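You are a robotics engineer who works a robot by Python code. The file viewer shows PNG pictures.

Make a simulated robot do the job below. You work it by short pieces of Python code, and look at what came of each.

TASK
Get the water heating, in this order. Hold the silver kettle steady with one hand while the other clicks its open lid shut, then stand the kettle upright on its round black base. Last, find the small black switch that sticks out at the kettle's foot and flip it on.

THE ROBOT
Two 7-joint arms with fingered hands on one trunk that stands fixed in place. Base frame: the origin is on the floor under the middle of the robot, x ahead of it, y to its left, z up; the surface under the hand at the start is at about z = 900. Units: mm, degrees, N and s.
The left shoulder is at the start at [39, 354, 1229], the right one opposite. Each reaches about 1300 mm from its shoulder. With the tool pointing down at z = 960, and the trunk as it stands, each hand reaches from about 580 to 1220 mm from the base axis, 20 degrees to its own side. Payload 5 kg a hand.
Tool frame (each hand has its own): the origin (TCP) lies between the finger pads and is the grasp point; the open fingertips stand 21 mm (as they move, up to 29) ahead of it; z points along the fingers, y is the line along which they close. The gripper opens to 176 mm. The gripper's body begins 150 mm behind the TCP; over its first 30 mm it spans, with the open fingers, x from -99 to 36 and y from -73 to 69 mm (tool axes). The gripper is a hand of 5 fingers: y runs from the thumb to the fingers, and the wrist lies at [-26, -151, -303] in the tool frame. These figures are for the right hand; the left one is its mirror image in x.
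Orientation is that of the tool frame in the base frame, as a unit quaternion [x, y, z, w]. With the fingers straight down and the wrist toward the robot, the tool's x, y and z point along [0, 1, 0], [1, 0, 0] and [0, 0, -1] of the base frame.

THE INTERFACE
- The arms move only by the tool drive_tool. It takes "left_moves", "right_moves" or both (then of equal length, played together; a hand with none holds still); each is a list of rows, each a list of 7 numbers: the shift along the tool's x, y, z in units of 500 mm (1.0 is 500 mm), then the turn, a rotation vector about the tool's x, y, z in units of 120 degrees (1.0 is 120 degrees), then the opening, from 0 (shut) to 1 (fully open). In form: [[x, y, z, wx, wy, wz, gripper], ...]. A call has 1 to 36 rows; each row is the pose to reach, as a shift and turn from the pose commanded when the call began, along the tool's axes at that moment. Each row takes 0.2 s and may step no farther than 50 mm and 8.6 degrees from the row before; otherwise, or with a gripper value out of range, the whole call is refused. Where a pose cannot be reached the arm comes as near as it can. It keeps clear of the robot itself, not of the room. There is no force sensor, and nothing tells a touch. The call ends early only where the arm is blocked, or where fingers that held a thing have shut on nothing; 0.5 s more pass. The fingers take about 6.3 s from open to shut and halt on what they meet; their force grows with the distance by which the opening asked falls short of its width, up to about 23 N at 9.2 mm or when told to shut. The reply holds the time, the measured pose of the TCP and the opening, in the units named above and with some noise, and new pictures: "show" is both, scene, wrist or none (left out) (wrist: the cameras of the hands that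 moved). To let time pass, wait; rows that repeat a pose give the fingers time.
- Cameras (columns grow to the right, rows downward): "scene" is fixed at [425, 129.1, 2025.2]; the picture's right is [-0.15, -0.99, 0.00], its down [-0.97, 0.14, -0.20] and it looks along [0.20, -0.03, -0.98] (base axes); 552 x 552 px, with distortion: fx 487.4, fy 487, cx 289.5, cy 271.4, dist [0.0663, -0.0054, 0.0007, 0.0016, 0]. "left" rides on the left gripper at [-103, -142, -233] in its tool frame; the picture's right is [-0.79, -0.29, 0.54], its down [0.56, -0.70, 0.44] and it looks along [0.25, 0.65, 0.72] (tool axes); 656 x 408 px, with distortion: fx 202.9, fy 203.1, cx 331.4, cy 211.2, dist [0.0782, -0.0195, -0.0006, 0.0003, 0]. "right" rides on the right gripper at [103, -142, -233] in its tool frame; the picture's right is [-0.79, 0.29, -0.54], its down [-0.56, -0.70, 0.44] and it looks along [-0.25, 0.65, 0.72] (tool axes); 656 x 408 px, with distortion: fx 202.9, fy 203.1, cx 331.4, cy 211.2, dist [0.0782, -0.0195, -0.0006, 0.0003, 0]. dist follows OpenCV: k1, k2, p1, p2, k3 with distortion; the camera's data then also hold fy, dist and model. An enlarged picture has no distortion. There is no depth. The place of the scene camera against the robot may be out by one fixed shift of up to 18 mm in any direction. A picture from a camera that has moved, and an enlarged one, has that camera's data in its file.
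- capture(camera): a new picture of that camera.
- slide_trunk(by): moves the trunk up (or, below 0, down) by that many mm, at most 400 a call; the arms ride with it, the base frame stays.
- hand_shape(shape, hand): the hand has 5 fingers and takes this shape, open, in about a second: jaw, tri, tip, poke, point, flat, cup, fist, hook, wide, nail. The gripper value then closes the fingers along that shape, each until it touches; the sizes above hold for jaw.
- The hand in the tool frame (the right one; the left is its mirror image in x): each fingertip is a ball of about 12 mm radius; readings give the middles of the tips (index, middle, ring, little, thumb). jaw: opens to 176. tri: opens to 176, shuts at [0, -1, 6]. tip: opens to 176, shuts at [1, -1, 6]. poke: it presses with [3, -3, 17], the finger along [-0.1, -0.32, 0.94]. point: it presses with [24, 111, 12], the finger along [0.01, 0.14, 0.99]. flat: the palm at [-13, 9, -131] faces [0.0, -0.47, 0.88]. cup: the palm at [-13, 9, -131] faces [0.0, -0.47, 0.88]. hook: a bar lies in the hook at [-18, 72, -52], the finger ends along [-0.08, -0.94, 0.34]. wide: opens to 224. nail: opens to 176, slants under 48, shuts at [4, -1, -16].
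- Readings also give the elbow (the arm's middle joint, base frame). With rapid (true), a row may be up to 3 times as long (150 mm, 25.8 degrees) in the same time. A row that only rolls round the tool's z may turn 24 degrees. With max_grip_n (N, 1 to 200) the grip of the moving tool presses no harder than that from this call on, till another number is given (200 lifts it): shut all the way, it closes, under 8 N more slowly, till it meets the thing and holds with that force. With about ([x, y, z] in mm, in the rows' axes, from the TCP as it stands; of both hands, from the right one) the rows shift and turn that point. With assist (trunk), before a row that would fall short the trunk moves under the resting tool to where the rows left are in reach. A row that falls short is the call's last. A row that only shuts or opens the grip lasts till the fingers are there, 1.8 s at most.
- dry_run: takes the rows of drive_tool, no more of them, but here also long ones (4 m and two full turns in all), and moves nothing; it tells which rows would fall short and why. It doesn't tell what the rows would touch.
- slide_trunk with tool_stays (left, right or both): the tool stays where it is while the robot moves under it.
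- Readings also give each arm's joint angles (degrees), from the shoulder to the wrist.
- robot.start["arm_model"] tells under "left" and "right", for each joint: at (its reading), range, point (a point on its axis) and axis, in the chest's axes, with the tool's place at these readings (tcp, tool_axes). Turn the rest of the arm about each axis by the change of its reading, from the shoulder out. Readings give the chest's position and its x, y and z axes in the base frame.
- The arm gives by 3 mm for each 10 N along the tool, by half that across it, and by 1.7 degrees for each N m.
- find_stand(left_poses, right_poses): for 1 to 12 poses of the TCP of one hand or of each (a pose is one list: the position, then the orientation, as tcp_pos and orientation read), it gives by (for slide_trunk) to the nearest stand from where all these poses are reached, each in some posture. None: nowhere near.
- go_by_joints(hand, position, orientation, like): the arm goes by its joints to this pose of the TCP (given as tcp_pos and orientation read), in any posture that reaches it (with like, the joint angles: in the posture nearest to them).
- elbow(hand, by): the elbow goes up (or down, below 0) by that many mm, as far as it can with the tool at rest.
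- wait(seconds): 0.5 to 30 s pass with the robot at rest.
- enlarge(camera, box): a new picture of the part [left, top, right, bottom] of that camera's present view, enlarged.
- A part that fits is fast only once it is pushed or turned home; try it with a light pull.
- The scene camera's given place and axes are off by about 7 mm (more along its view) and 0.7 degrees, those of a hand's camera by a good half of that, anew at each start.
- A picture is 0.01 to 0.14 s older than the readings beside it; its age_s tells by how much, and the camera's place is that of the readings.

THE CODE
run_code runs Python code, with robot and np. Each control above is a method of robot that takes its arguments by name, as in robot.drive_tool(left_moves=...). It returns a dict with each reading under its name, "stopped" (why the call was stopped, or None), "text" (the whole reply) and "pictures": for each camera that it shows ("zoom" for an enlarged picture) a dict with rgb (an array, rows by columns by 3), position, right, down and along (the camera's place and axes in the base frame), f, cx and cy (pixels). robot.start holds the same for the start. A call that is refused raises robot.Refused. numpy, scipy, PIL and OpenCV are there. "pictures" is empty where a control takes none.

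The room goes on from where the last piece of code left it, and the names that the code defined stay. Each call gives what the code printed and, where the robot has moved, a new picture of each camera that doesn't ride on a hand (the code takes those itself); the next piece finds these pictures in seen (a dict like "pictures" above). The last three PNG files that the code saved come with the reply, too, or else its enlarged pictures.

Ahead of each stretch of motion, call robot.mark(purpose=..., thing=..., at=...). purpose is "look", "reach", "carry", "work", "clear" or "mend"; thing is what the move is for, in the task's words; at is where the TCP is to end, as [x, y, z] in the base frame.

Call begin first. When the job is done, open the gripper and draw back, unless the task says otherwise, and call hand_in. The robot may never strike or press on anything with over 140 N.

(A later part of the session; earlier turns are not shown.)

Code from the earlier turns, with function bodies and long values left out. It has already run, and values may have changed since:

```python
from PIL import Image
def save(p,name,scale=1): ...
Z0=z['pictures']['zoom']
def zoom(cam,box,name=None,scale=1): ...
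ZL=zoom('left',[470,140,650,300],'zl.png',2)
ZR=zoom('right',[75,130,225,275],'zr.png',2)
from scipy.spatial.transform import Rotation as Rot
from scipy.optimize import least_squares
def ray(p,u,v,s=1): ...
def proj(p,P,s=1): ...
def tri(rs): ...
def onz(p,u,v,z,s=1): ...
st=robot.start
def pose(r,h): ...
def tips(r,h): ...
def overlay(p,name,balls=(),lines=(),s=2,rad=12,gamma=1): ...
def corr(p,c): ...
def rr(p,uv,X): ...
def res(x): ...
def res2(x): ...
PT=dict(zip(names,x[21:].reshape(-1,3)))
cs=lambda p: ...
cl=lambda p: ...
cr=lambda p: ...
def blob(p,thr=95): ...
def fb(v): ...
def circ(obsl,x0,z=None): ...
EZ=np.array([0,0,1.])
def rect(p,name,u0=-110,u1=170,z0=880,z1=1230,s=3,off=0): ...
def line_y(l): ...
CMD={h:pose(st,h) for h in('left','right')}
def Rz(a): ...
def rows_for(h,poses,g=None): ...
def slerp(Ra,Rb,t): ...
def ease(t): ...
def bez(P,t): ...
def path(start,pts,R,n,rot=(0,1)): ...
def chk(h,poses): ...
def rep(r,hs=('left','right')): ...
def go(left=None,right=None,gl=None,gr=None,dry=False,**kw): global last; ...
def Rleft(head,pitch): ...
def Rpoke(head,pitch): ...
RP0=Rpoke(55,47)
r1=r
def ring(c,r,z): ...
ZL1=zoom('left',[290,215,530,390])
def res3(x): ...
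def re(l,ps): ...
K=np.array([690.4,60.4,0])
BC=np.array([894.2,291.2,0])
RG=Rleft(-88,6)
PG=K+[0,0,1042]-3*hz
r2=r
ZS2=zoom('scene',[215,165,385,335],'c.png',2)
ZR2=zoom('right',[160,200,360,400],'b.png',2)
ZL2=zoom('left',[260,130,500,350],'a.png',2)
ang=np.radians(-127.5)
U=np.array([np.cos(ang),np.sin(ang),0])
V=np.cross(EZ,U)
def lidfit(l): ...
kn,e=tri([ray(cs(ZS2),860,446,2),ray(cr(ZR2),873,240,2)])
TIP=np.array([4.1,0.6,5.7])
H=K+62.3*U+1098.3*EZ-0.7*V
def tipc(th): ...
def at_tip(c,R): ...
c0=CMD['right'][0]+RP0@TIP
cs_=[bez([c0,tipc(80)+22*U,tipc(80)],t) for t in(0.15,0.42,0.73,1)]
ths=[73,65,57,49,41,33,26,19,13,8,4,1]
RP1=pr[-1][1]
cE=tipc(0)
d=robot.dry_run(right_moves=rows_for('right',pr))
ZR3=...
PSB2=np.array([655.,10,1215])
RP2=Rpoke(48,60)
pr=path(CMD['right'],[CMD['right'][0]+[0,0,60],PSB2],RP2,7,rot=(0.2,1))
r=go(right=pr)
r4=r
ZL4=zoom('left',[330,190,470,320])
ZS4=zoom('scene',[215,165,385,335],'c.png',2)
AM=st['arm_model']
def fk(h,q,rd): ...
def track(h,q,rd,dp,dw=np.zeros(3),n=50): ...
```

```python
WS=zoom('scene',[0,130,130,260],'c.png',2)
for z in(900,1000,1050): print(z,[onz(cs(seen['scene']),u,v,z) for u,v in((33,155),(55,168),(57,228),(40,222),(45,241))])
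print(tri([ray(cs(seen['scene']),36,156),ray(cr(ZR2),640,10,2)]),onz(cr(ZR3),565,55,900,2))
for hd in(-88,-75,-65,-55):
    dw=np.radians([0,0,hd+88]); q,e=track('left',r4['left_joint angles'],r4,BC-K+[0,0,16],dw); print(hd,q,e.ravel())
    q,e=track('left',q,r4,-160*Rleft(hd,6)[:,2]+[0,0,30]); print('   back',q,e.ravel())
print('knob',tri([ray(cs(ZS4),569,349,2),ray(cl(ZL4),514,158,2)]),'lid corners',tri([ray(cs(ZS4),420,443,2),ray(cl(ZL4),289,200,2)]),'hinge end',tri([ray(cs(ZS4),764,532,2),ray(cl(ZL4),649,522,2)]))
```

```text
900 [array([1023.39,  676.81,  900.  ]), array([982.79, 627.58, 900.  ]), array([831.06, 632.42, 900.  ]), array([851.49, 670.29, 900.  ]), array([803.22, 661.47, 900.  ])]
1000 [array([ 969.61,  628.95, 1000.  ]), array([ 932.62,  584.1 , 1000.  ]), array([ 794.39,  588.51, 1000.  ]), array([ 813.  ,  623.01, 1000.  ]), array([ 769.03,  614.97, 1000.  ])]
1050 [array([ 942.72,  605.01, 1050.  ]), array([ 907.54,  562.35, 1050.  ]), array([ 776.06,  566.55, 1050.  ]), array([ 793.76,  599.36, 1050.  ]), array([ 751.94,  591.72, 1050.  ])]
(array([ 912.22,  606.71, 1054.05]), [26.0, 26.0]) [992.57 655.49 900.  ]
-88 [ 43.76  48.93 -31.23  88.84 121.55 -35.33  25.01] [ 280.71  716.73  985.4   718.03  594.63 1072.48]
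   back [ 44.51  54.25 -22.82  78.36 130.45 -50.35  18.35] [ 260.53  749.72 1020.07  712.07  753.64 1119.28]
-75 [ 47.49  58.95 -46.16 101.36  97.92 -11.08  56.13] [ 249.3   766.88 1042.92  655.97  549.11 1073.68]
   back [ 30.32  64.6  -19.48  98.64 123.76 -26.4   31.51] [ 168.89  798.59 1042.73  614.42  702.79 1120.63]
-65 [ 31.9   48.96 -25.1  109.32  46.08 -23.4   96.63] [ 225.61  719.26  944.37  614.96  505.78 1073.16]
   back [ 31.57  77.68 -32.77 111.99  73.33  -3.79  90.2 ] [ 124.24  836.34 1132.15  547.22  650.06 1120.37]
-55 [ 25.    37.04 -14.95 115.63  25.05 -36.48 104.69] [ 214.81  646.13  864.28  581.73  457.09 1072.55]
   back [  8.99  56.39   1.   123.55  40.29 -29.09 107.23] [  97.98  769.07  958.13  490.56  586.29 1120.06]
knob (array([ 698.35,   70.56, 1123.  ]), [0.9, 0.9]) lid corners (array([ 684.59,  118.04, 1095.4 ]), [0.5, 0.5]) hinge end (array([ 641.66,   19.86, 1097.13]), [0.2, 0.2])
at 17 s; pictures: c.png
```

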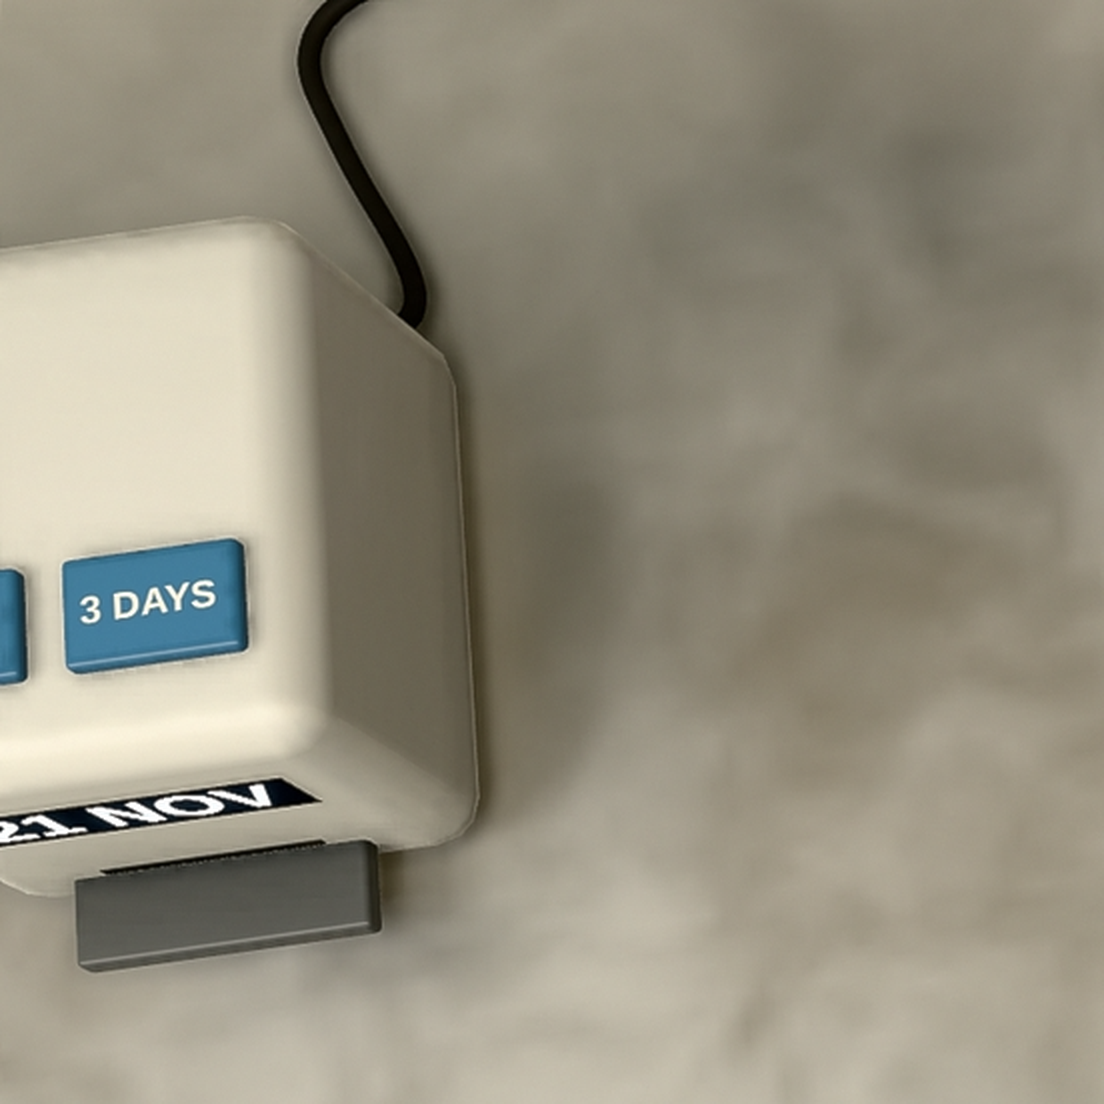

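```python
RB=Rleft(-77,6); PB=BC+Rz(11)@(PG-K)+[0,0,16]
robot.mark(purpose='carry',thing='silver kettle',at=[float(v) for v in PB])
ZLa=zoom('left',[260,130,500,350])
pl=path(CMD['left'],[PG+[0,0,35],PG+[8,9,52]],RG,6)
r=go(left=pl); r5=r
ZL5=zoom('left',[260,130,500,350]); ZS5=zoom('scene',[215,165,385,335],'c.png',2)
Image.blend(overlay(ZLa,None),overlay(ZL5,None),0.5).save('a.png'); ZR5=zoom('right',[140,170,420,405],'b.png',2)
```

```text
t 18.9 stopped None chest [37.9, -0.1, 1230.9]
left [ 698.4   71.1 1094.5] err [ 0.1 -1.3  0.5] rot [ 0.04 -1.28 -0.52] open 97.9 
  q [36.3, 47.6, -36.4, 126.5, 52.8, -26.5, 93.5] elbow [250.6, 710.3, 945.1] 
  tips [[-10.1, 52.7, 6.9], [18.5, 67.0, 6.5], [48.5, 70.7, 0.3], [75.2, 73.2, -20.8], [0.6, -64.6, 5.1]]
at 19 s; pictures: scene, c.png, a.png, b.png
```

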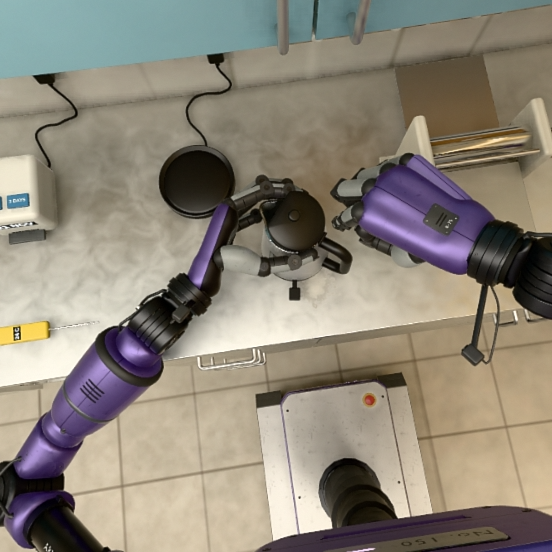

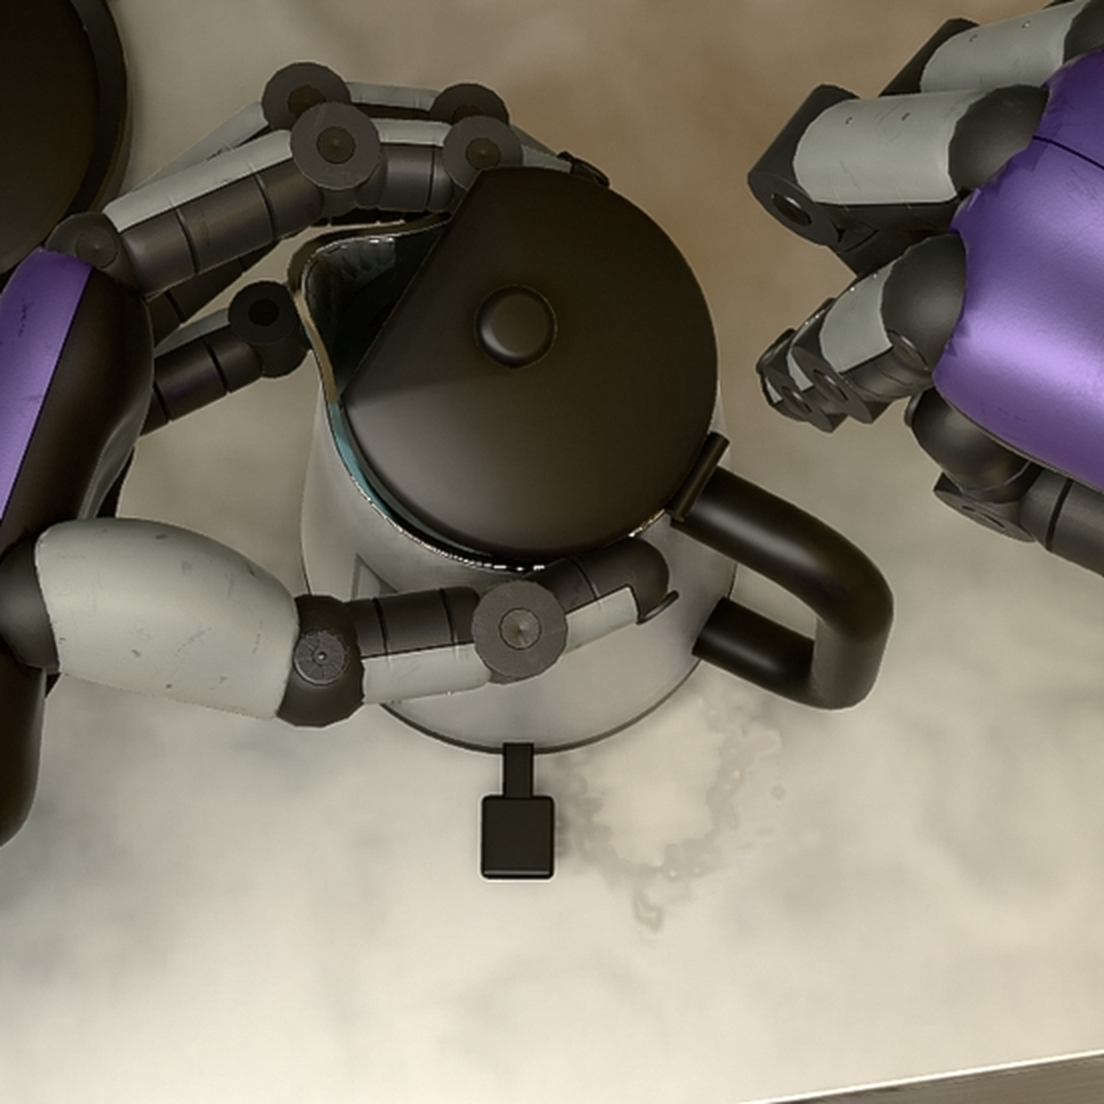

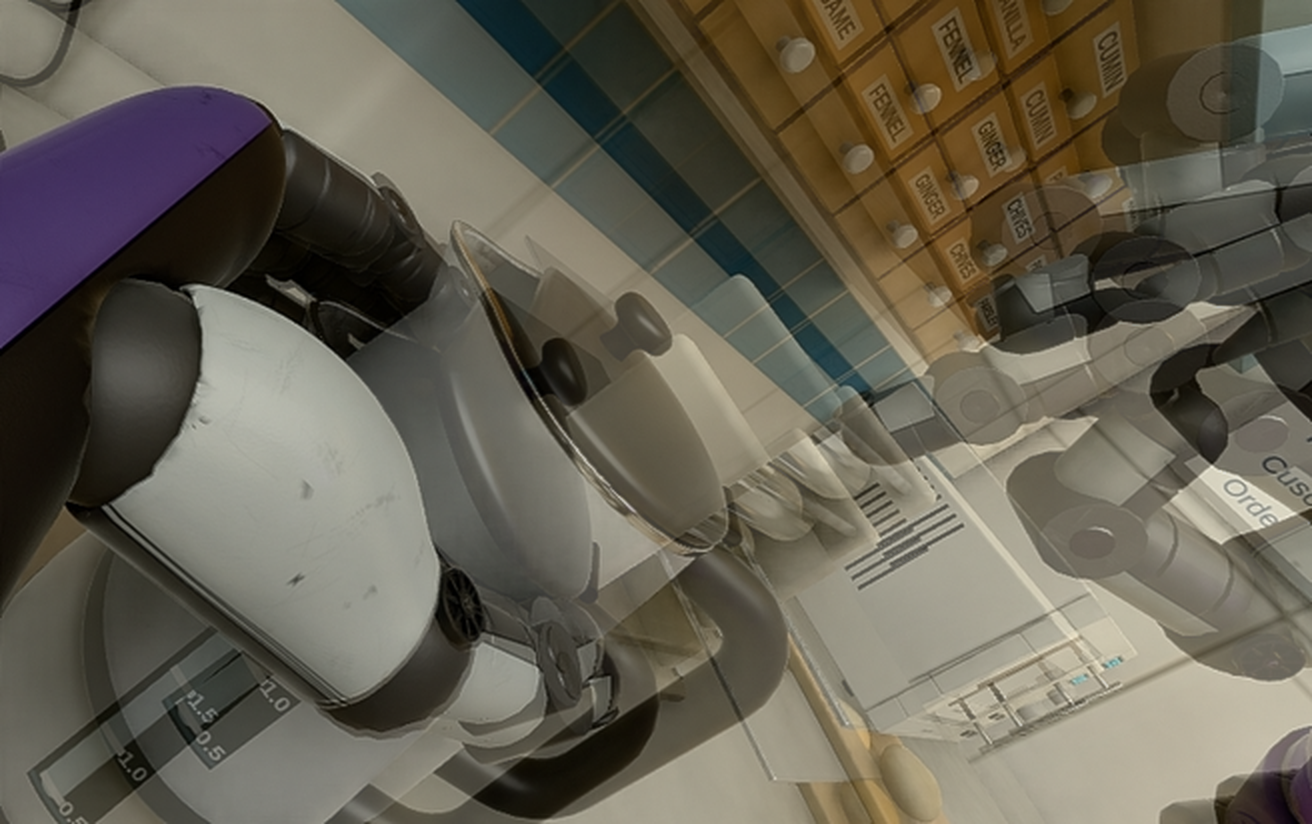

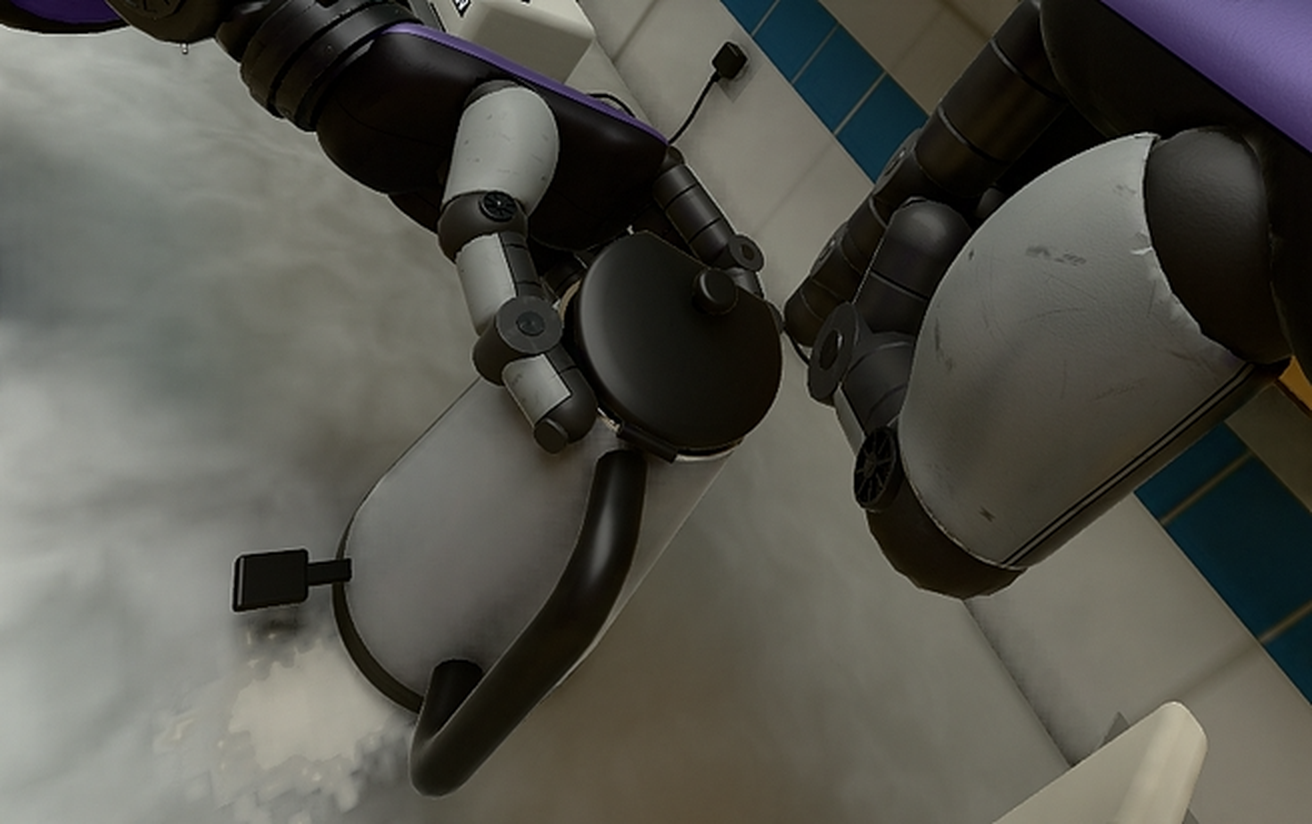

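```python
overlay(ZL5,'a.png',gamma=.7)
for k,a,b in(('st_l',(503,743),(349,558)),('st_r',(533,743),(351,579)),('sw_ol',(481,877),(236,554)),('knob',(517,324),(718,290)),('hinge',(677,516),(622,429))):
    print(k,tri([ray(cs(ZS5),*a,2),ray(cr(ZR5),*b,2)]),PT.get(k))
print(r5['text'])
overlay(zoom('left',[310,190,420,320]),'b.png',gamma=.7);
```

```text
st_l (array([620.82, 101.41, 926.36]), [0.2, 0.2]) [614.21  76.41 922.89]
st_r (array([619.55,  90.79, 926.02]), [0.5, 0.5]) [612.78  65.69 922.73]
sw_ol (array([574.4 , 116.32, 928.1 ]), [0.0, 0.0]) [567.93  90.32 922.66]
knob (array([ 701.87,   85.91, 1147.29]), [0.9, 0.9]) [ 642.09   -0.16 1177.11]
hinge (array([ 649.5 ,   44.85, 1103.46]), [1.0, 1.0]) None
clock: 18.9
left_tcp_pos: [698.4, 71.1, 1094.5]
left_orientation: [0.524, 0.527, -0.461, 0.485]
left_opening: 97.9
left_shape: jaw
left_fingertips: [[-10.1, 52.7, 6.9], [18.5, 67.0, 6.5], [48.5, 70.7, 0.3], [75.2, 73.2, -20.8], [0.6, -64.6, 5.1]]
left_joint angles: [36.3, 47.6, -36.4, 126.5, 52.8, -26.5, 93.5]
left_elbow: [250.6, 710.3, 945.1]
right_tcp_pos: [654.0, 11.8, 1215.9]
right_orientation: [0.344, 0.902, 0.242, 0.093]
right_opening: 0.0
right_shape: poke
right_fingertips: [[4.2, 1.1, 6.3], [-15.9, -6.0, -81.8], [-43.7, -13.1, -97.6], [-65.5, -15.1, -108.2], [10.7, -5.2, -71.4]]
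right_joint angles: [89.8, 37.9, -59.4, 128.6, 58.4, -63.8, 45.6]
right_elbow: [453.7, -638.1, 1214.3]
left joints allow a turn about the tool's z of: [360.0, -160.0]
trunk travel left (down, up): [-388.0, 413.0]
chest position: [37.9, -0.1, 1230.9]
chest axes: [[0.9959, 0.0, -0.091], [0.0, 1.0, -0.0001], [0.091, 0.0001, 0.9959]]
at 19 s; pictures: a.png, b.png
```

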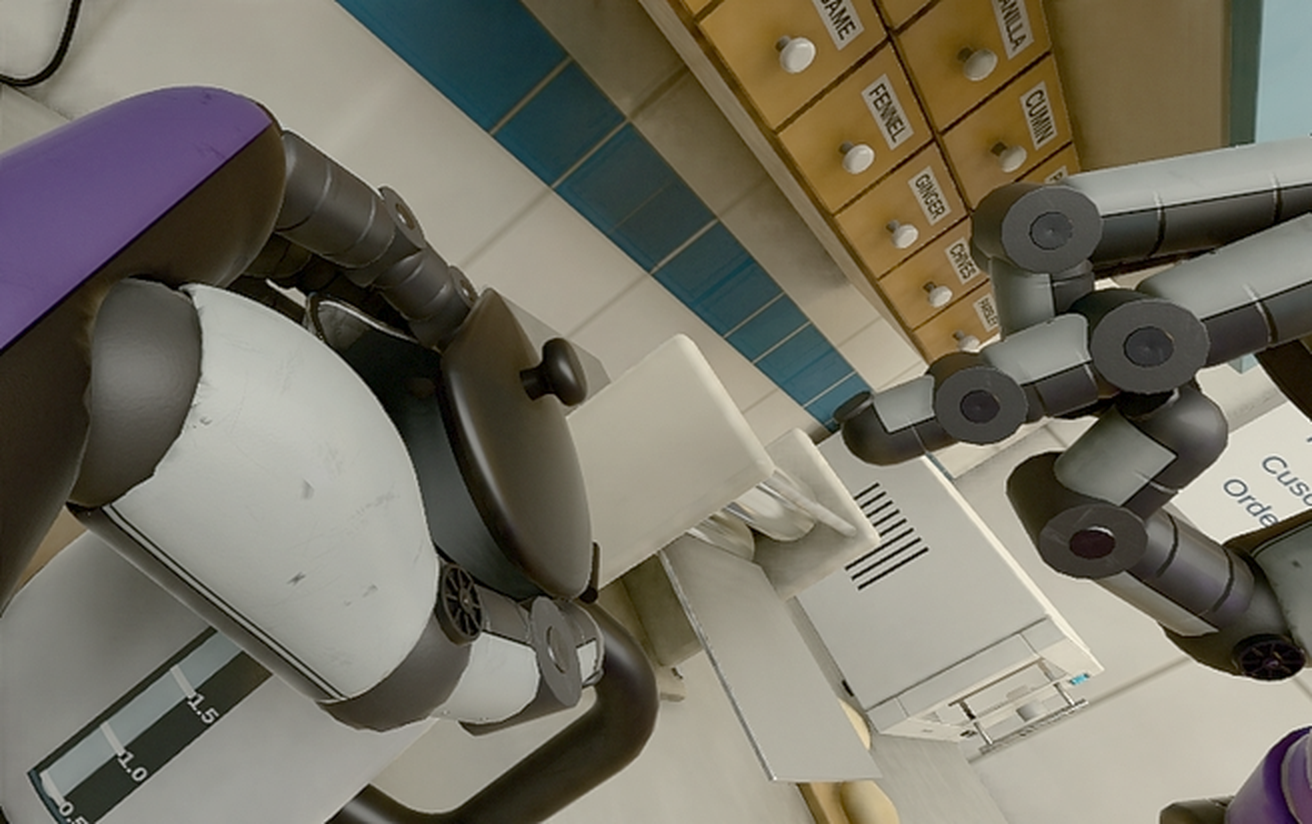

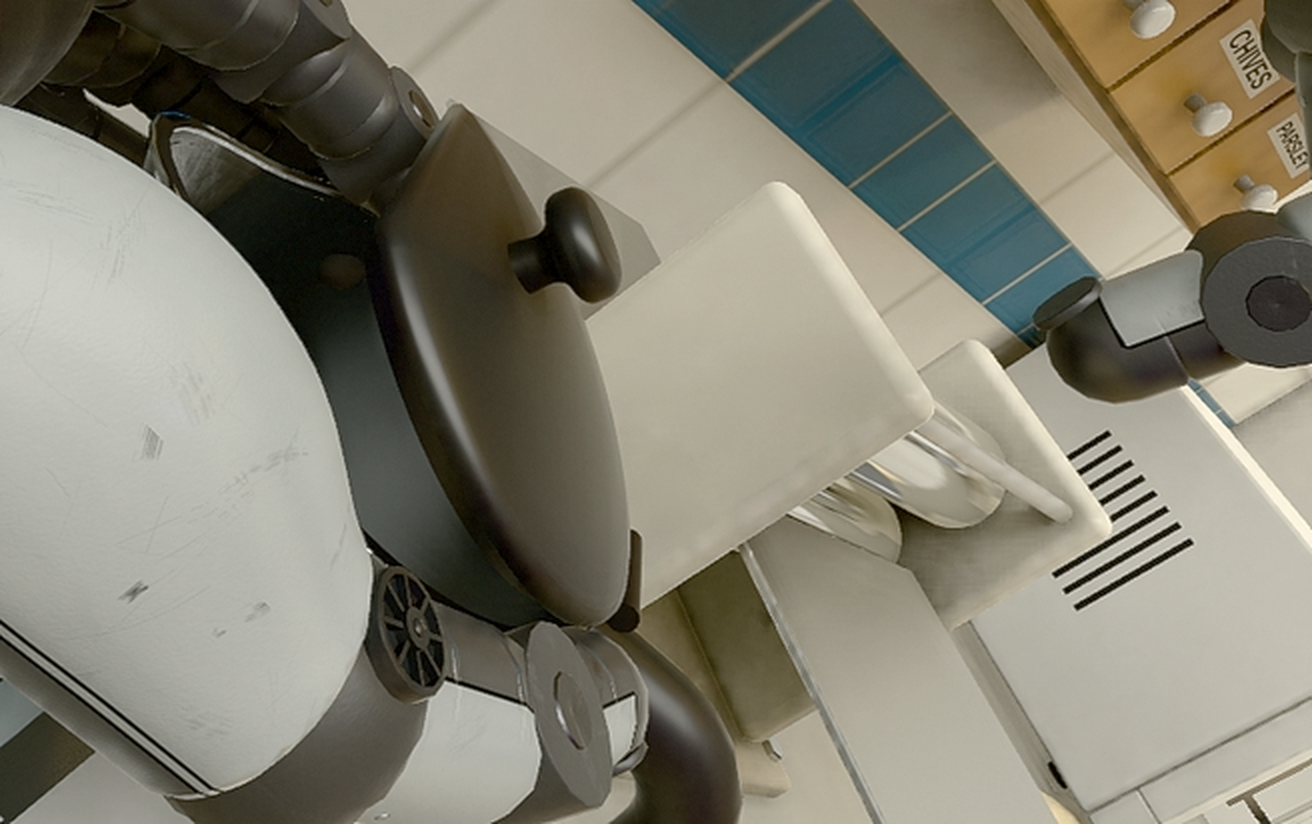

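```python
print(circ([(cs(ZS5),[(386,705),(420,730),(470,749),(560,749),(620,729),(680,682),(734,585)])],[697,84,79,903],903))
print(circ([(cs(ZS2),[(368,565),(378,625),(398,662),(550,760),(640,757),(700,735),(760,680)])],[697,84,79,903],903))
def sim(h,q,rd,start,poses):
    out=[];a=[start]+list(poses)
    for p0,p1 in zip(a,a[1:]):
        q,e=track(h,q,rd,p1[0]-p0[0],Rot.from_matrix(p1[1]@p0[1].T).as_rotvec(),n=6)
        S=e[0]+np.linspace(0,1,20)[:,None]*(e[1]-e[0]); cl_=np.hypot(np.maximum(483-S[:,0],0),np.maximum(S[:,2]-900,0)).min()
        out.append(np.r_[q,e.ravel(),cl_])
    return np.array(out)
K2=np.array([697.3,84,0])
RG2=Rleft(-80,9)@Rot.from_euler('z',6,degrees=True).as_matrix(); print(RG2)
PG2=K2+[0,0,1025]
D=BC-K2
pl=path(CMD['left'],[PG2],RG2,6); pl+=path(pl[-1],[PG2+[0,0,60],PG2+D+[0,0,60],PG2+D+[0,0,16]],RG2,10)
print(sim('left',r5['left_joint angles'],r5,CMD['left'],pl).round())
def Rright(head,pitch): return Rleft(head,pitch)@np.diag([-1,-1,1.])
for pitch in(5,20):
    RH=Rright(52,pitch); PH=K2+98*U+[0,0,1036]
    pr=path(CMD['right'],[PH+110*U+[0,0,100],PH+70*U],RH,10); pr+=path(pr[-1],[PH],RH,2); pr+=path(pr[-1],[PH+[0,0,60],PH+D+[0,0,60],PH+D+[0,0,16]],RH,5)
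    print(sim('right',r5['right_joint angles'],r5,CMD['right'],pr).round()); print(robot.dry_run(right_moves=rows_for('right',pr))['text'][:300])
```

```text
(array([699.01,  83.31,  79.4 , 903.  ]), np.float64(0.49111316213665324))
(array([691.72,  60.37,  79.81, 903.  ]), np.float64(0.40953444464658695))
[[ 0.08  0.98  0.17]
 [ 0.17  0.16 -0.97]
 [-0.98  0.1  -0.16]]
[[  35.   47.  -36.  127.   51.  -27.   94.  248.  706.  941.  521.  370. 1102.  155.]
 [  33.   47.  -35.  127.   48.  -27.   94.  237.  702.  929.  513.  368. 1090.  149.]
 [  30.   46.  -34.  128.   43.  -27.   94.  223.  696.  914.  504.  366. 1074.  140.]
 [  26.   44.  -32.  128.   39.  -27.   94.  208.  688.  898.  495.  363. 1057.  132.]
 [  24.   43.  -31.  128.   35.  -27.   94.  196.  682.  886.  488.  361. 1044.  124.]
 [  23.   43.  -31.  128.   34.  -26.   94.  192.  679.  881.  486.  360. 1039.  121.]
 [  23.   43.  -31.  129.   34.  -27.   94.  194.  680.  883.  486.  360. 1044.  125.]
 [  25.   44.  -31.  129.   36.  -27.   94.  201.  685.  891.  492.  366. 1056.  131.]
 [  28.   46.  -31.  127.   40.  -26.   94.  212.  702.  914.  509.  385. 1070.  138.]
 [  33.   51.  -34.  123.   47.  -21.   91.  223.  730.  955.  541.  419. 1082.  147.]
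 [  41.   58.  -42.  116.   60.  -13.   85.  236.  762. 1016.  583.  466. 1087.  163.]
 [  67.   66.  -73.  108.   90.    3.   65.  253.  796. 1132.  622.  522. 1085.  185.]
 [  84.   66.  -95.  102.   60.   11.  101.  272.  796. 1186.  654.  558. 1079.  179.]
 [  88.   65. -101.   98.   55.   15.  107.  282.  791. 1197.  671.  577. 1070.  170.]
 [  88.   64. -102.   96.   54.   16.  108.  286.  789. 1197.  677.  583. 1061.  161.]
 [  88.   64. -102.   96.   54.   17.  108.  286.  788. 1195.  677.  584. 1057.  157.]]
[[  88.   39.  -59.  130.   57.  -63.   49.  447. -644. 1205.  461. -225. 1399.  307.]
 [  83.   42.  -57.  135.   51.  -63.   57.  429. -665. 1174.  441. -246. 1369.  280.]
 [  75.   45.  -54.  141.   42.  -62.   69.  400. -687. 1128.  413. -268. 1324.  243.]
 [  64.   47.  -51.  147.   30.  -63.   83.  363. -701. 1069.  380. -285. 1268.  207.]
 [  51.   47.  -48.  151.   15.  -65.   97.  321. -698.  998.  345. -288. 1210.  190.]
 [  38.   43.  -47.  153.   -1.  -67.  108.  273. -673.  922.  315. -276. 1155.  211.]
 [  27.   37.  -48.  153.  -15.  -69.  116.  221. -632.  855.  291. -253. 1110.  240.]
 [  19.   31.  -49.  152.  -25.  -69.  123.  175. -588.  808.  277. -226. 1078.  256.]
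 [  14.   27.  -49.  150.  -32.  -69.  128.  144. -554.  783.  269. -204. 1058.  260.]
 [  13.   25.  -50.  149.  -34.  -69.  130.  133. -541.  775.  267. -196. 1051.  260.]
 [  16.   21.  -51.  145.  -34.  -69.  129.  157. -508.  768.  289. -168. 1052.  240.]
 [  18.   18.  -52.  141.  -34.  -70.  128.  178. -478.  765.  310. -140. 1052.  221.]
 [  20.   16.  -51.  141.  -32.  -72.  126.  196. -463.  767.  316. -134. 1069.  218.]
 [  27.    9.  -51.  134.  -30.  -73.  125.  254. -400.  780.  365.  -81. 1095.  176.]
 [  34.   -0.  -51.  117.  -31.  -69.  127.  309. -323.  809.  449.    9. 1100.  117.]
 [  37.   -5.  -52.  106.  -33.  -64.  131.  328. -284.  827.  498.   61. 1082.   88.]
 [  37.   -5.  -52.  104.  -34.  -62.  132.  326. -282.  826.  504.   67. 1070.   83.]]
right hand would fall short: row 5, 6, 7, 8, 9, 10, 11, 12, 13 (row 5: joint 4 at its end (1 is at the shoulder); short by 32.0 mm and 15.0 degrees; another posture of the arm reaches the last pose; with assist the robot looks for a place from which the rows are in reach)
right fingertips at the las
[[  88.   39.  -59.  130.   57.  -64.   49.  449. -643. 1207.  460. -223. 1401.  309.]
 [  85.   41.  -57.  135.   52.  -65.   57.  435. -659. 1183.  439. -239. 1376.  287.]
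 [  79.   43.  -55.  140.   44.  -67.   70.  415. -676. 1147.  409. -255. 1339.  256.]
 [  71.   45.  -54.  146.   34.  -71.   84.  393. -685. 1101.  374. -266. 1295.  220.]
 [  62.   44.  -53.  151.   22.  -77.   97.  373. -680. 1047.  341. -266. 1250.  184.]
 [  54.   41.  -54.  154.   10.  -84.  108.  356. -659.  988.  312. -254. 1208.  155.]
 [  47.   36.  -56.  155.   -2.  -90.  116.  338. -625.  932.  292. -234. 1174.  149.]
 [  41.   32.  -58.  154.  -11.  -94.  123.  320. -591.  889.  281. -211. 1149.  163.]
 [  38.   29.  -59.  153.  -16.  -96.  127.  306. -566.  862.  276. -193. 1134.  177.]
 [  37.   27.  -60.  152.  -18.  -97.  129.  301. -556.  853.  274. -185. 1128.  182.]
 [  39.   24.  -60.  148.  -18.  -97.  128.  319. -527.  852.  296. -158. 1129.  164.]
 [  40.   21.  -61.  144.  -18.  -96.  128.  335. -500.  852.  317. -130. 1129.  148.]
 [  42.   19.  -60.  143.  -16.  -98.  127.  350. -485.  859.  323. -123. 1146.  133.]
 [  47.   12.  -59.  134.  -14.  -97.  126.  390. -429.  880.  372.  -71. 1171.   93.]
 [  52.    4.  -59.  118.  -13.  -90.  127.  423. -357.  908.  456.   18. 1175.   60.]
 [  54.   -0.  -60.  106.  -14.  -84.  129.  432. -319.  921.  506.   71. 1158.   55.]
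 [  54.   -1.  -60.  105.  -15.  -82.  130.  430. -317.  918.  512.   77. 1146.   56.]]
right hand would fall short: row 5, 6, 7, 8, 9, 10, 11, 12, 13 (row 5: joint 4 at its end (1 is at the shoulder); short by 31.0 mm and 14.0 degrees; another posture of the arm reaches the last pose; with assist the robot looks for a place from which the rows are in reach)
right fingertips at the las
at 19 s; pictures: scene
```

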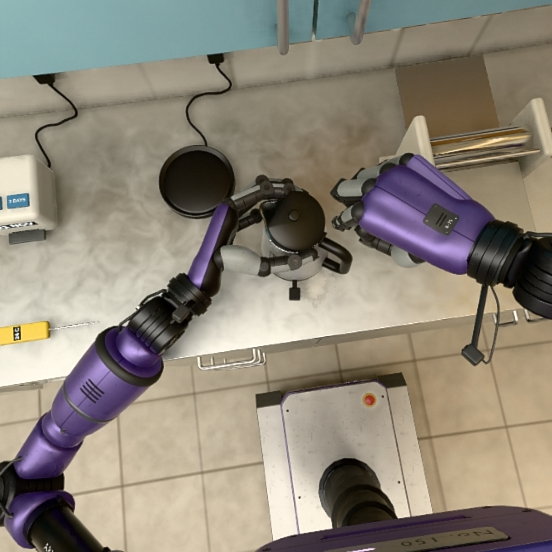

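```python
for dz in(180,250):
    rd=dict(r5); rd['chest position']=list(np.array(r5['chest position'])+[0,0,dz])
    ql,_=track('left',r5['left_joint angles'],r5,np.array([0,0,-dz])); qr,_=track('right',r5['right_joint angles'],r5,np.array([0,0,-dz]))
    print(dz); print(sim('left',ql,rd,CMD['left'],pl).round()[5::2])
    RH=Rright(52,5)
    pr=path(CMD['right'],[PH+90*U+[0,0,100],PH+60*U],RH,10); pr+=path(pr[-1],[PH],RH,2); pr+=path(pr[-1],[PH+[0,0,60],PH+D+[0,0,60],PH+D+[0,0,16]],RH,6)
    print(sim('right',qr,rd,CMD['right'],pr).round()[1::2])
```

```text
180
[[  14.   40.  -37.  115.   39.   -8.   77.  134.  661. 1026.  485.  360. 1039.  139.]
 [  15.   41.  -36.  116.   39.   -9.   78.  141.  667. 1033.  491.  366. 1056.  155.]
 [  25.   49.  -43.  111.   47.   -3.   81.  187.  717. 1099.  541.  420. 1081.  181.]
 [  52.   59.  -72.   98.   48.   14.   96.  260.  763. 1224.  624.  515. 1087.  187.]
 [  62.   58.  -84.   86.   41.   23.  108.  293.  756. 1253.  674.  568. 1070.  170.]
 [  62.   57.  -85.   84.   40.   24.  109.  299.  752. 1250.  680.  574. 1058.  158.]]
[[  64.   44.  -64.  137.   29.  -54.   57.  377. -679. 1233.  443. -243. 1369.  349.]
 [  39.   47.  -54.  142.    6.  -49.   80.  264. -699. 1124.  385. -277. 1268.  314.]
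 [   8.   38.  -42.  141.  -20.  -42.  103.   97. -641. 1004.  323. -267. 1154.  301.]
 [ -10.   21.  -34.  135.  -36.  -34.  118.  -48. -513.  944.  285. -221. 1076.  265.]
 [ -16.   12.  -32.  132.  -42.  -30.  124.  -99. -442.  937.  275. -193. 1049.  256.]
 [ -10.    7.  -35.  127.  -42.  -32.  123.  -55. -397.  920.  311. -145. 1049.  228.]
 [  -4.    4.  -37.  125.  -40.  -38.  119.    1. -367.  911.  344. -110. 1085.  231.]
 [  11.  -11.  -38.  102.  -44.  -37.  121.  129. -234.  932.  473.   29. 1094.  180.]
 [  14.  -15.  -36.   93.  -49.  -32.  125.  147. -201.  946.  506.   64. 1069.  152.]]
250
[[  15.   41.  -43.  108.   44.    1.   71.  138.  661. 1097.  484.  360. 1039.  139.]
 [  15.   42.  -42.  109.   44.   -0.   72.  141.  667. 1102.  490.  367. 1055.  155.]
 [  26.   49.  -50.  105.   49.    5.   77.  192.  713. 1166.  540.  420. 1081.  181.]
 [  48.   55.  -73.   92.   44.   19.   96.  265.  745. 1262.  624.  513. 1086.  186.]
 [  56.   54.  -82.   80.   38.   27.  107.  300.  734. 1283.  674.  566. 1070.  170.]
 [  56.   53.  -83.   77.   37.   29.  108.  305.  728. 1279.  680.  573. 1058.  158.]]
[[  57.   45.  -66.  136.   21.  -49.   57.  348. -682. 1260.  442. -243. 1369.  385.]
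 [  30.   46.  -54.  138.   -2.  -42.   79.  218. -695. 1159.  385. -278. 1268.  362.]
 [  -1.   34.  -38.  135.  -24.  -31.  100.   31. -614. 1052.  322. -269. 1153.  300.]
 [ -17.   14.  -27.  128.  -35.  -20.  112. -112. -455. 1014.  284. -223. 1074.  264.]
 [ -22.    4.  -24.  124.  -38.  -15.  116. -152. -374. 1018.  274. -196. 1047.  256.]
 [ -17.   -1.  -26.  119.  -40.  -17.  115. -112. -332. 1003.  310. -148. 1048.  227.]
 [ -11.   -3.  -30.  119.  -38.  -23.  113.  -64. -313.  992.  343. -113. 1083.  230.]
 [   3.  -19.  -28.   97.  -46.  -22.  113.   64. -176. 1013.  472.   26. 1092.  191.]
 [   6.  -25.  -23.   87.  -53.  -15.  116.   84. -129. 1035.  505.   61. 1067.  165.]]
at 19 s; pictures: none, as the robot has not moved
```

```python
def elb(h,q,rd,by):
    q=np.array(q,float); z0=fk(h,q,rd)[2][3,2]
    for i in range(400):
        p,R,pts,ax=fk(h,q,rd)
        if pts[3,2]-z0>=by: break
        J=np.r_[np.cross(ax,p-pts).T/1000,ax.T]; n=np.linalg.svd(J)[2][-1]
        dzz=(np.cross(ax[:3],pts[3]-pts[:3]).T@n[:3])[2]; q+=0.5*n*np.sign(dzz)
    return q
for dz,eb in((120,0),(150,0),(200,120),(200,200)):
    rd=dict(r5); rd['chest position']=list(np.array(r5['chest position'])+[0,0,dz])
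    qr,_=track('right',r5['right_joint angles'],r5,np.array([0,0,-dz])); qr=elb('right',qr,rd,eb)
    print(dz,eb); print(sim('right',qr,rd,CMD['right'],pr).round()[[0,3,4,5,6,9,11,14,17]])
```

```text
120 0
[[  77.   41.  -64.  134.   43.  -58.   50.  423. -659. 1245.  461. -224. 1399.  350.]
 [  47.   47.  -54.  145.   13.  -54.   81.  303. -699. 1099.  386. -277. 1269.  269.]
 [  32.   45.  -49.  146.   -1.  -53.   93.  234. -688. 1031.  353. -278. 1210.  280.]
 [  18.   40.  -45.  146.  -15.  -51.  104.  157. -654.  967.  323. -266. 1155.  289.]
 [   6.   33.  -42.  144.  -26.  -49.  113.   81. -604.  918.  300. -244. 1110.  278.]
 [  -7.   18.  -39.  138.  -41.  -43.  128.  -30. -490.  873.  275. -191. 1050.  257.]
 [  -2.   13.  -41.  132.  -41.  -45.  126.   14. -440.  857.  311. -143. 1051.  229.]
 [  13.   -0.  -44.  120.  -38.  -51.  121.  139. -328.  860.  409.  -39. 1100.  199.]
 [  21.  -11.  -43.   98.  -44.  -44.  128.  206. -238.  892.  506.   65. 1070.  134.]]
150 0
[[  74.   42.  -65.  134.   39.  -57.   50.  415. -661. 1255.  461. -224. 1399.  362.]
 [  43.   47.  -54.  144.   10.  -52.   80.  283. -699. 1111.  386. -277. 1269.  291.]
 [  27.   45.  -49.  145.   -5.  -49.   92.  209. -686. 1045.  353. -279. 1210.  302.]
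 [  13.   39.  -44.  144.  -18.  -47.  103.  126. -649.  985.  323. -267. 1155.  297.]
 [   2.   31.  -40.  141.  -28.  -43.  112.   47. -593.  940.  300. -245. 1109.  278.]
 [ -12.   16.  -35.  135.  -42.  -37.  126.  -66. -468.  904.  275. -192. 1050.  257.]
 [  -6.   10.  -38.  130.  -42.  -39.  124.  -22. -421.  888.  311. -144. 1050.  228.]
 [   9.   -2.  -41.  118.  -39.  -45.  120.  105. -315.  885.  409.  -40. 1099.  206.]
 [  17.  -13.  -40.   96.  -47.  -38.  127.  176. -222.  917.  506.   64. 1069.  144.]]
200 120
[[  88.   46.  -88.  134.   27.  -46.   68.  414. -685. 1392.  460. -225. 1399.  497.]
 [  56.   53.  -76.  141.   -7.  -47.  100.  305. -731. 1234.  385. -277. 1268.  377.]
 [  42.   52.  -71.  141.  -22.  -48.  116.  250. -728. 1172.  353. -279. 1210.  336.]
 [  29.   49.  -67.  139.  -36.  -50.  130.  198. -710. 1116.  323. -267. 1154.  301.]
 [  19.   45.  -64.  136.  -46.  -52.  143.  154. -681. 1068.  299. -244. 1109.  278.]
 [   9.   35.  -61.  130.  -58.  -56.  162.   95. -614. 1006.  274. -190. 1049.  257.]
 [  14.   28.  -62.  125.  -55.  -56.  158.  130. -563.  984.  310. -142. 1049.  228.]
 [  25.   14.  -61.  114.  -46.  -58.  150.  230. -447.  977.  408.  -38. 1098.  206.]
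 [  33.    2.  -61.   91.  -48.  -52.  156.  291. -338.  997.  505.   65. 1068.  153.]]
200 200
[[ 101.   45. -102.  134.   21.  -42.   80.  418. -680. 1469.  460. -225. 1399.  500.]
 [  70.   54.  -90.  141.  -12.  -49.  112.  334. -736. 1294.  386. -278. 1269.  381.]
 [  56.   54.  -87.  141.  -27.  -52.  127.  295. -737. 1232.  353. -279. 1210.  336.]
 [  45.   52.  -84.  139.  -40.  -57.  141.  261. -724. 1175.  323. -267. 1155.  301.]
 [  36.   48.  -82.  136.  -48.  -62.  154.  235. -701. 1127.  299. -244. 1109.  278.]
 [  27.   40.  -80.  130.  -56.  -69.  171.  200. -645. 1056.  273. -189. 1049.  257.]
 [  29.   33.  -79.  125.  -53.  -69.  169.  232. -597. 1036.  310. -141. 1050.  229.]
 [  38.   19.  -75.  114.  -43.  -69.  162.  318. -486. 1035.  408.  -37. 1098.  206.]
 [  44.    6.  -75.   91.  -43.  -62.  167.  364. -374. 1049.  505.   66. 1069.  164.]]
at 19 s; pictures: none, as the robot has not moved
```

```python
K2=np.array([697.6,83.4,0]); PG2=K2+[0,0,1025]
robot.mark(purpose='mend',thing='silver kettle',at=[float(v) for v in PG2])
pl=[CMD['left']]+path(CMD['left'],[PG2],RG2,7,rot=(0.15,1))
r=go(left=pl,gl=[0.84,0.87,0.90,0.93,0.95,0.96,0.96,0.96]); r6=r
ZS6=zoom('scene',[215,165,385,335],'c.png',2); ZR6=zoom('right',[140,170,420,405],'b.png',2); ZL6=zoom('left',[260,130,500,350],'a.png',2)
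```

```text
t 22.0 stopped None chest [37.6, -0.1, 1230.9]
left [ 698.9   82.5 1024.8] err [ 1.3 -0.9 -0.2] rot [-0.04 -0.2  -0.21] open 168.4 
  q [22.7, 41.9, -30.2, 128.3, 34.3, -27.4, 93.8] elbow [190.3, 671.2, 874.1] 
  tips [[-10.1, 96.7, 6.9], [19.1, 97.1, 6.7], [47.6, 97.9, 1.6], [75.5, 95.3, -31.0], [0.7, -97.9, 4.5]]
at 22 s; pictures: scene, c.png, b.png, a.png
```

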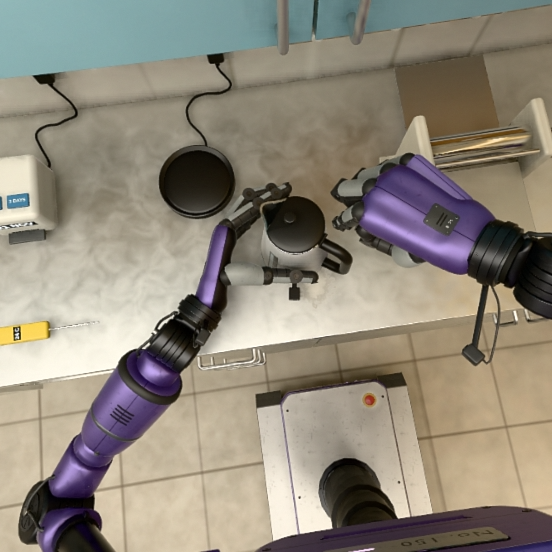

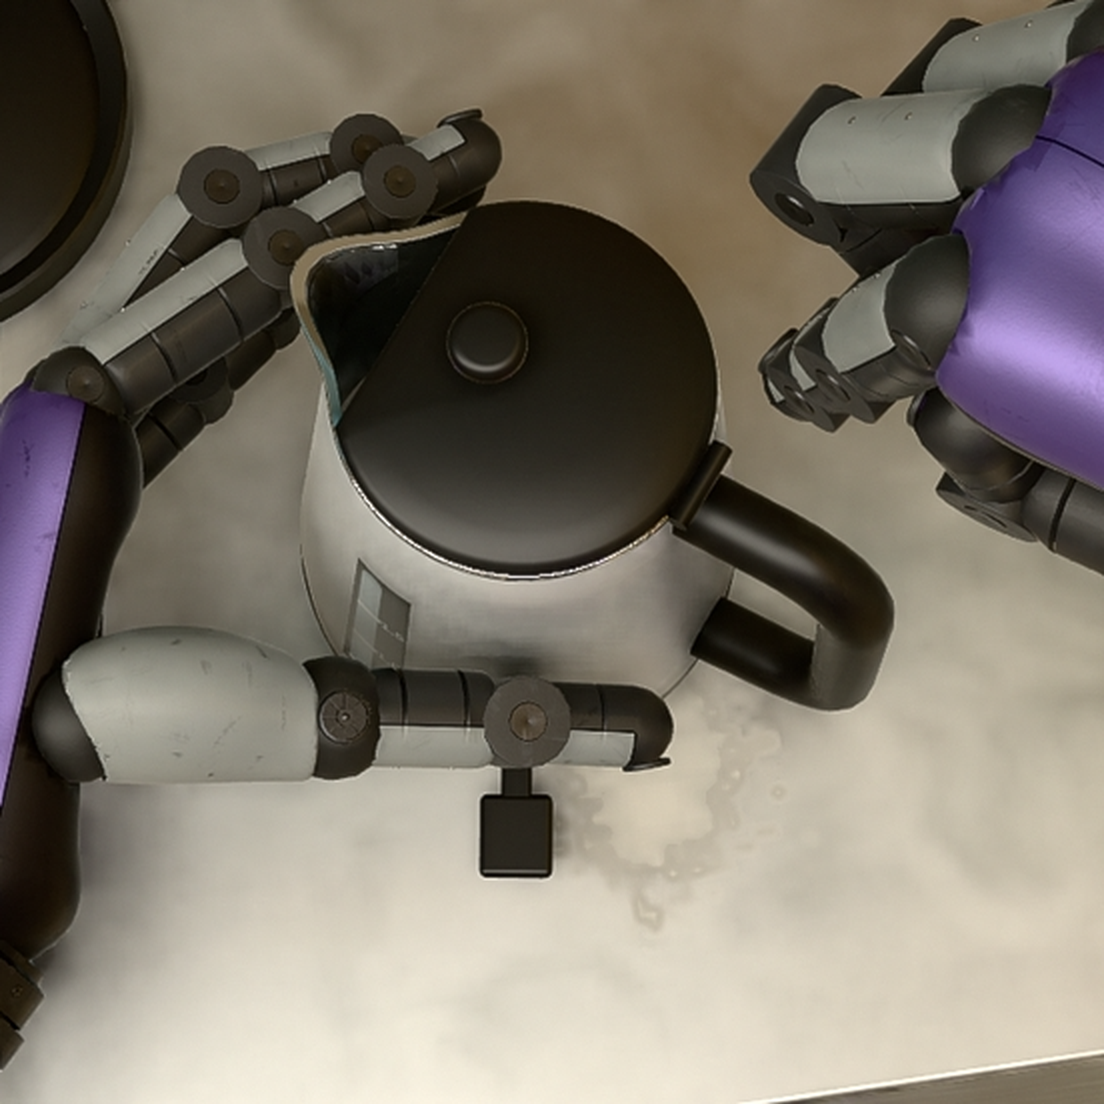

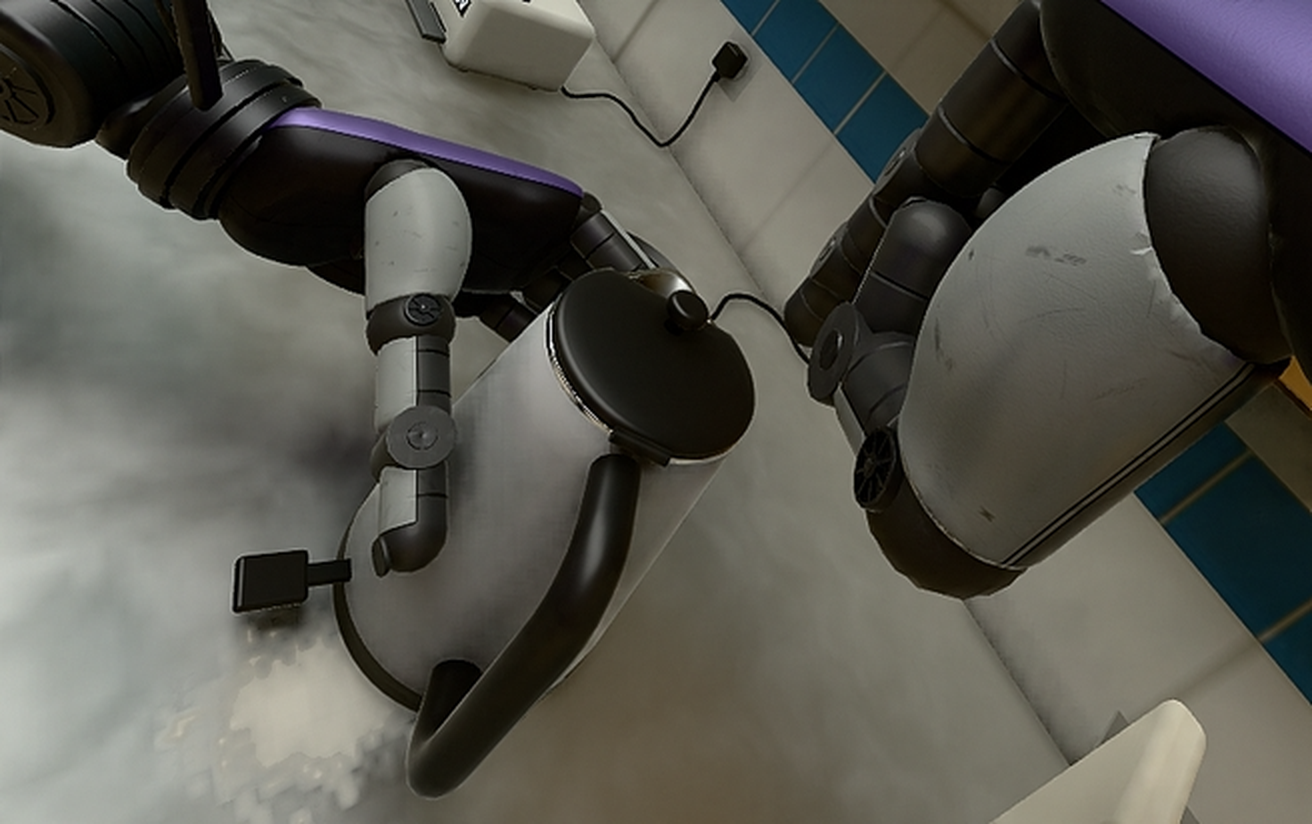

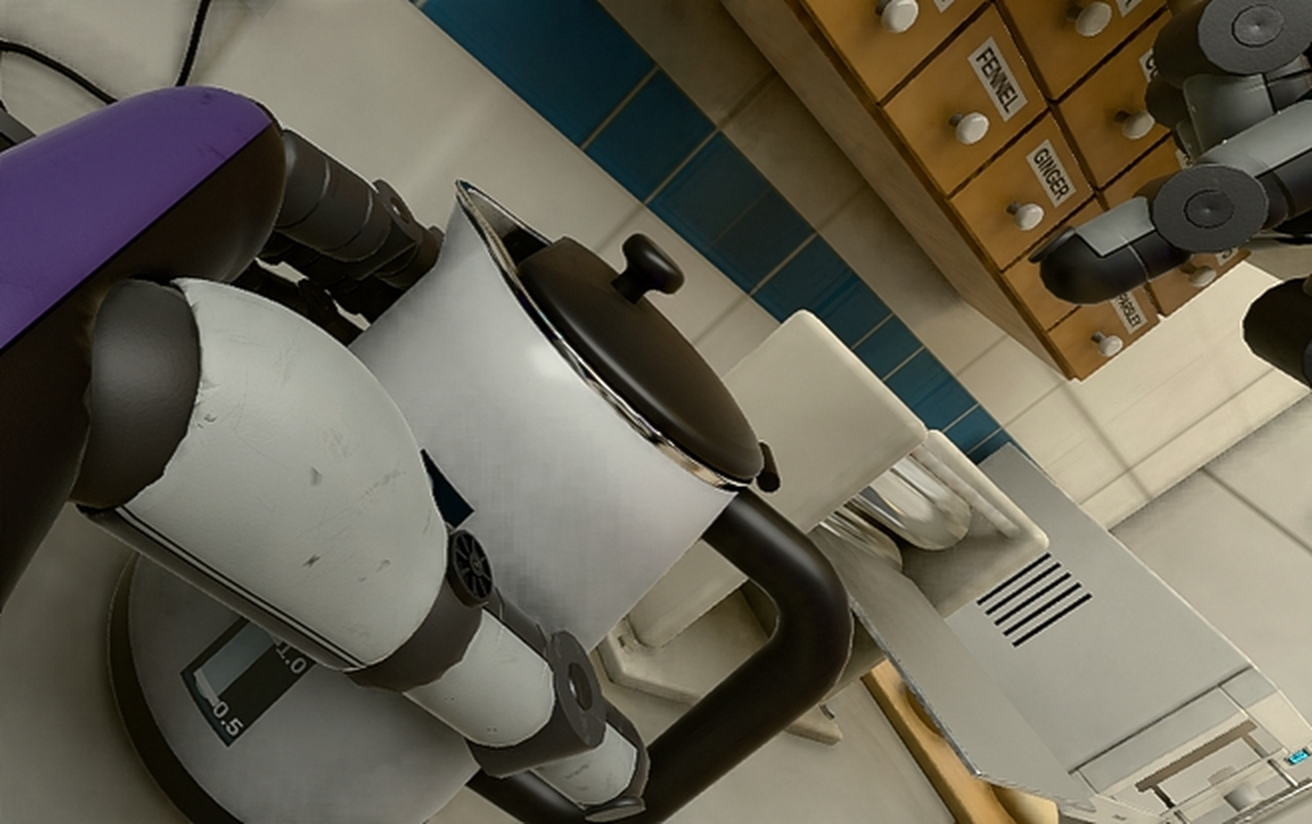

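```python
ZL7=zoom('left',[325,175,475,300]);overlay(ZL7,'a.png',gamma=.7)
ZS7=zoom('scene',[255,190,335,270]);overlay(ZS7,'c.png',gamma=.7)
ZR7=zoom('right',[245,235,335,315]);overlay(ZR7,'b.png',gamma=.7);
```

```text
at 22 s; pictures: a.png, c.png, b.png
```

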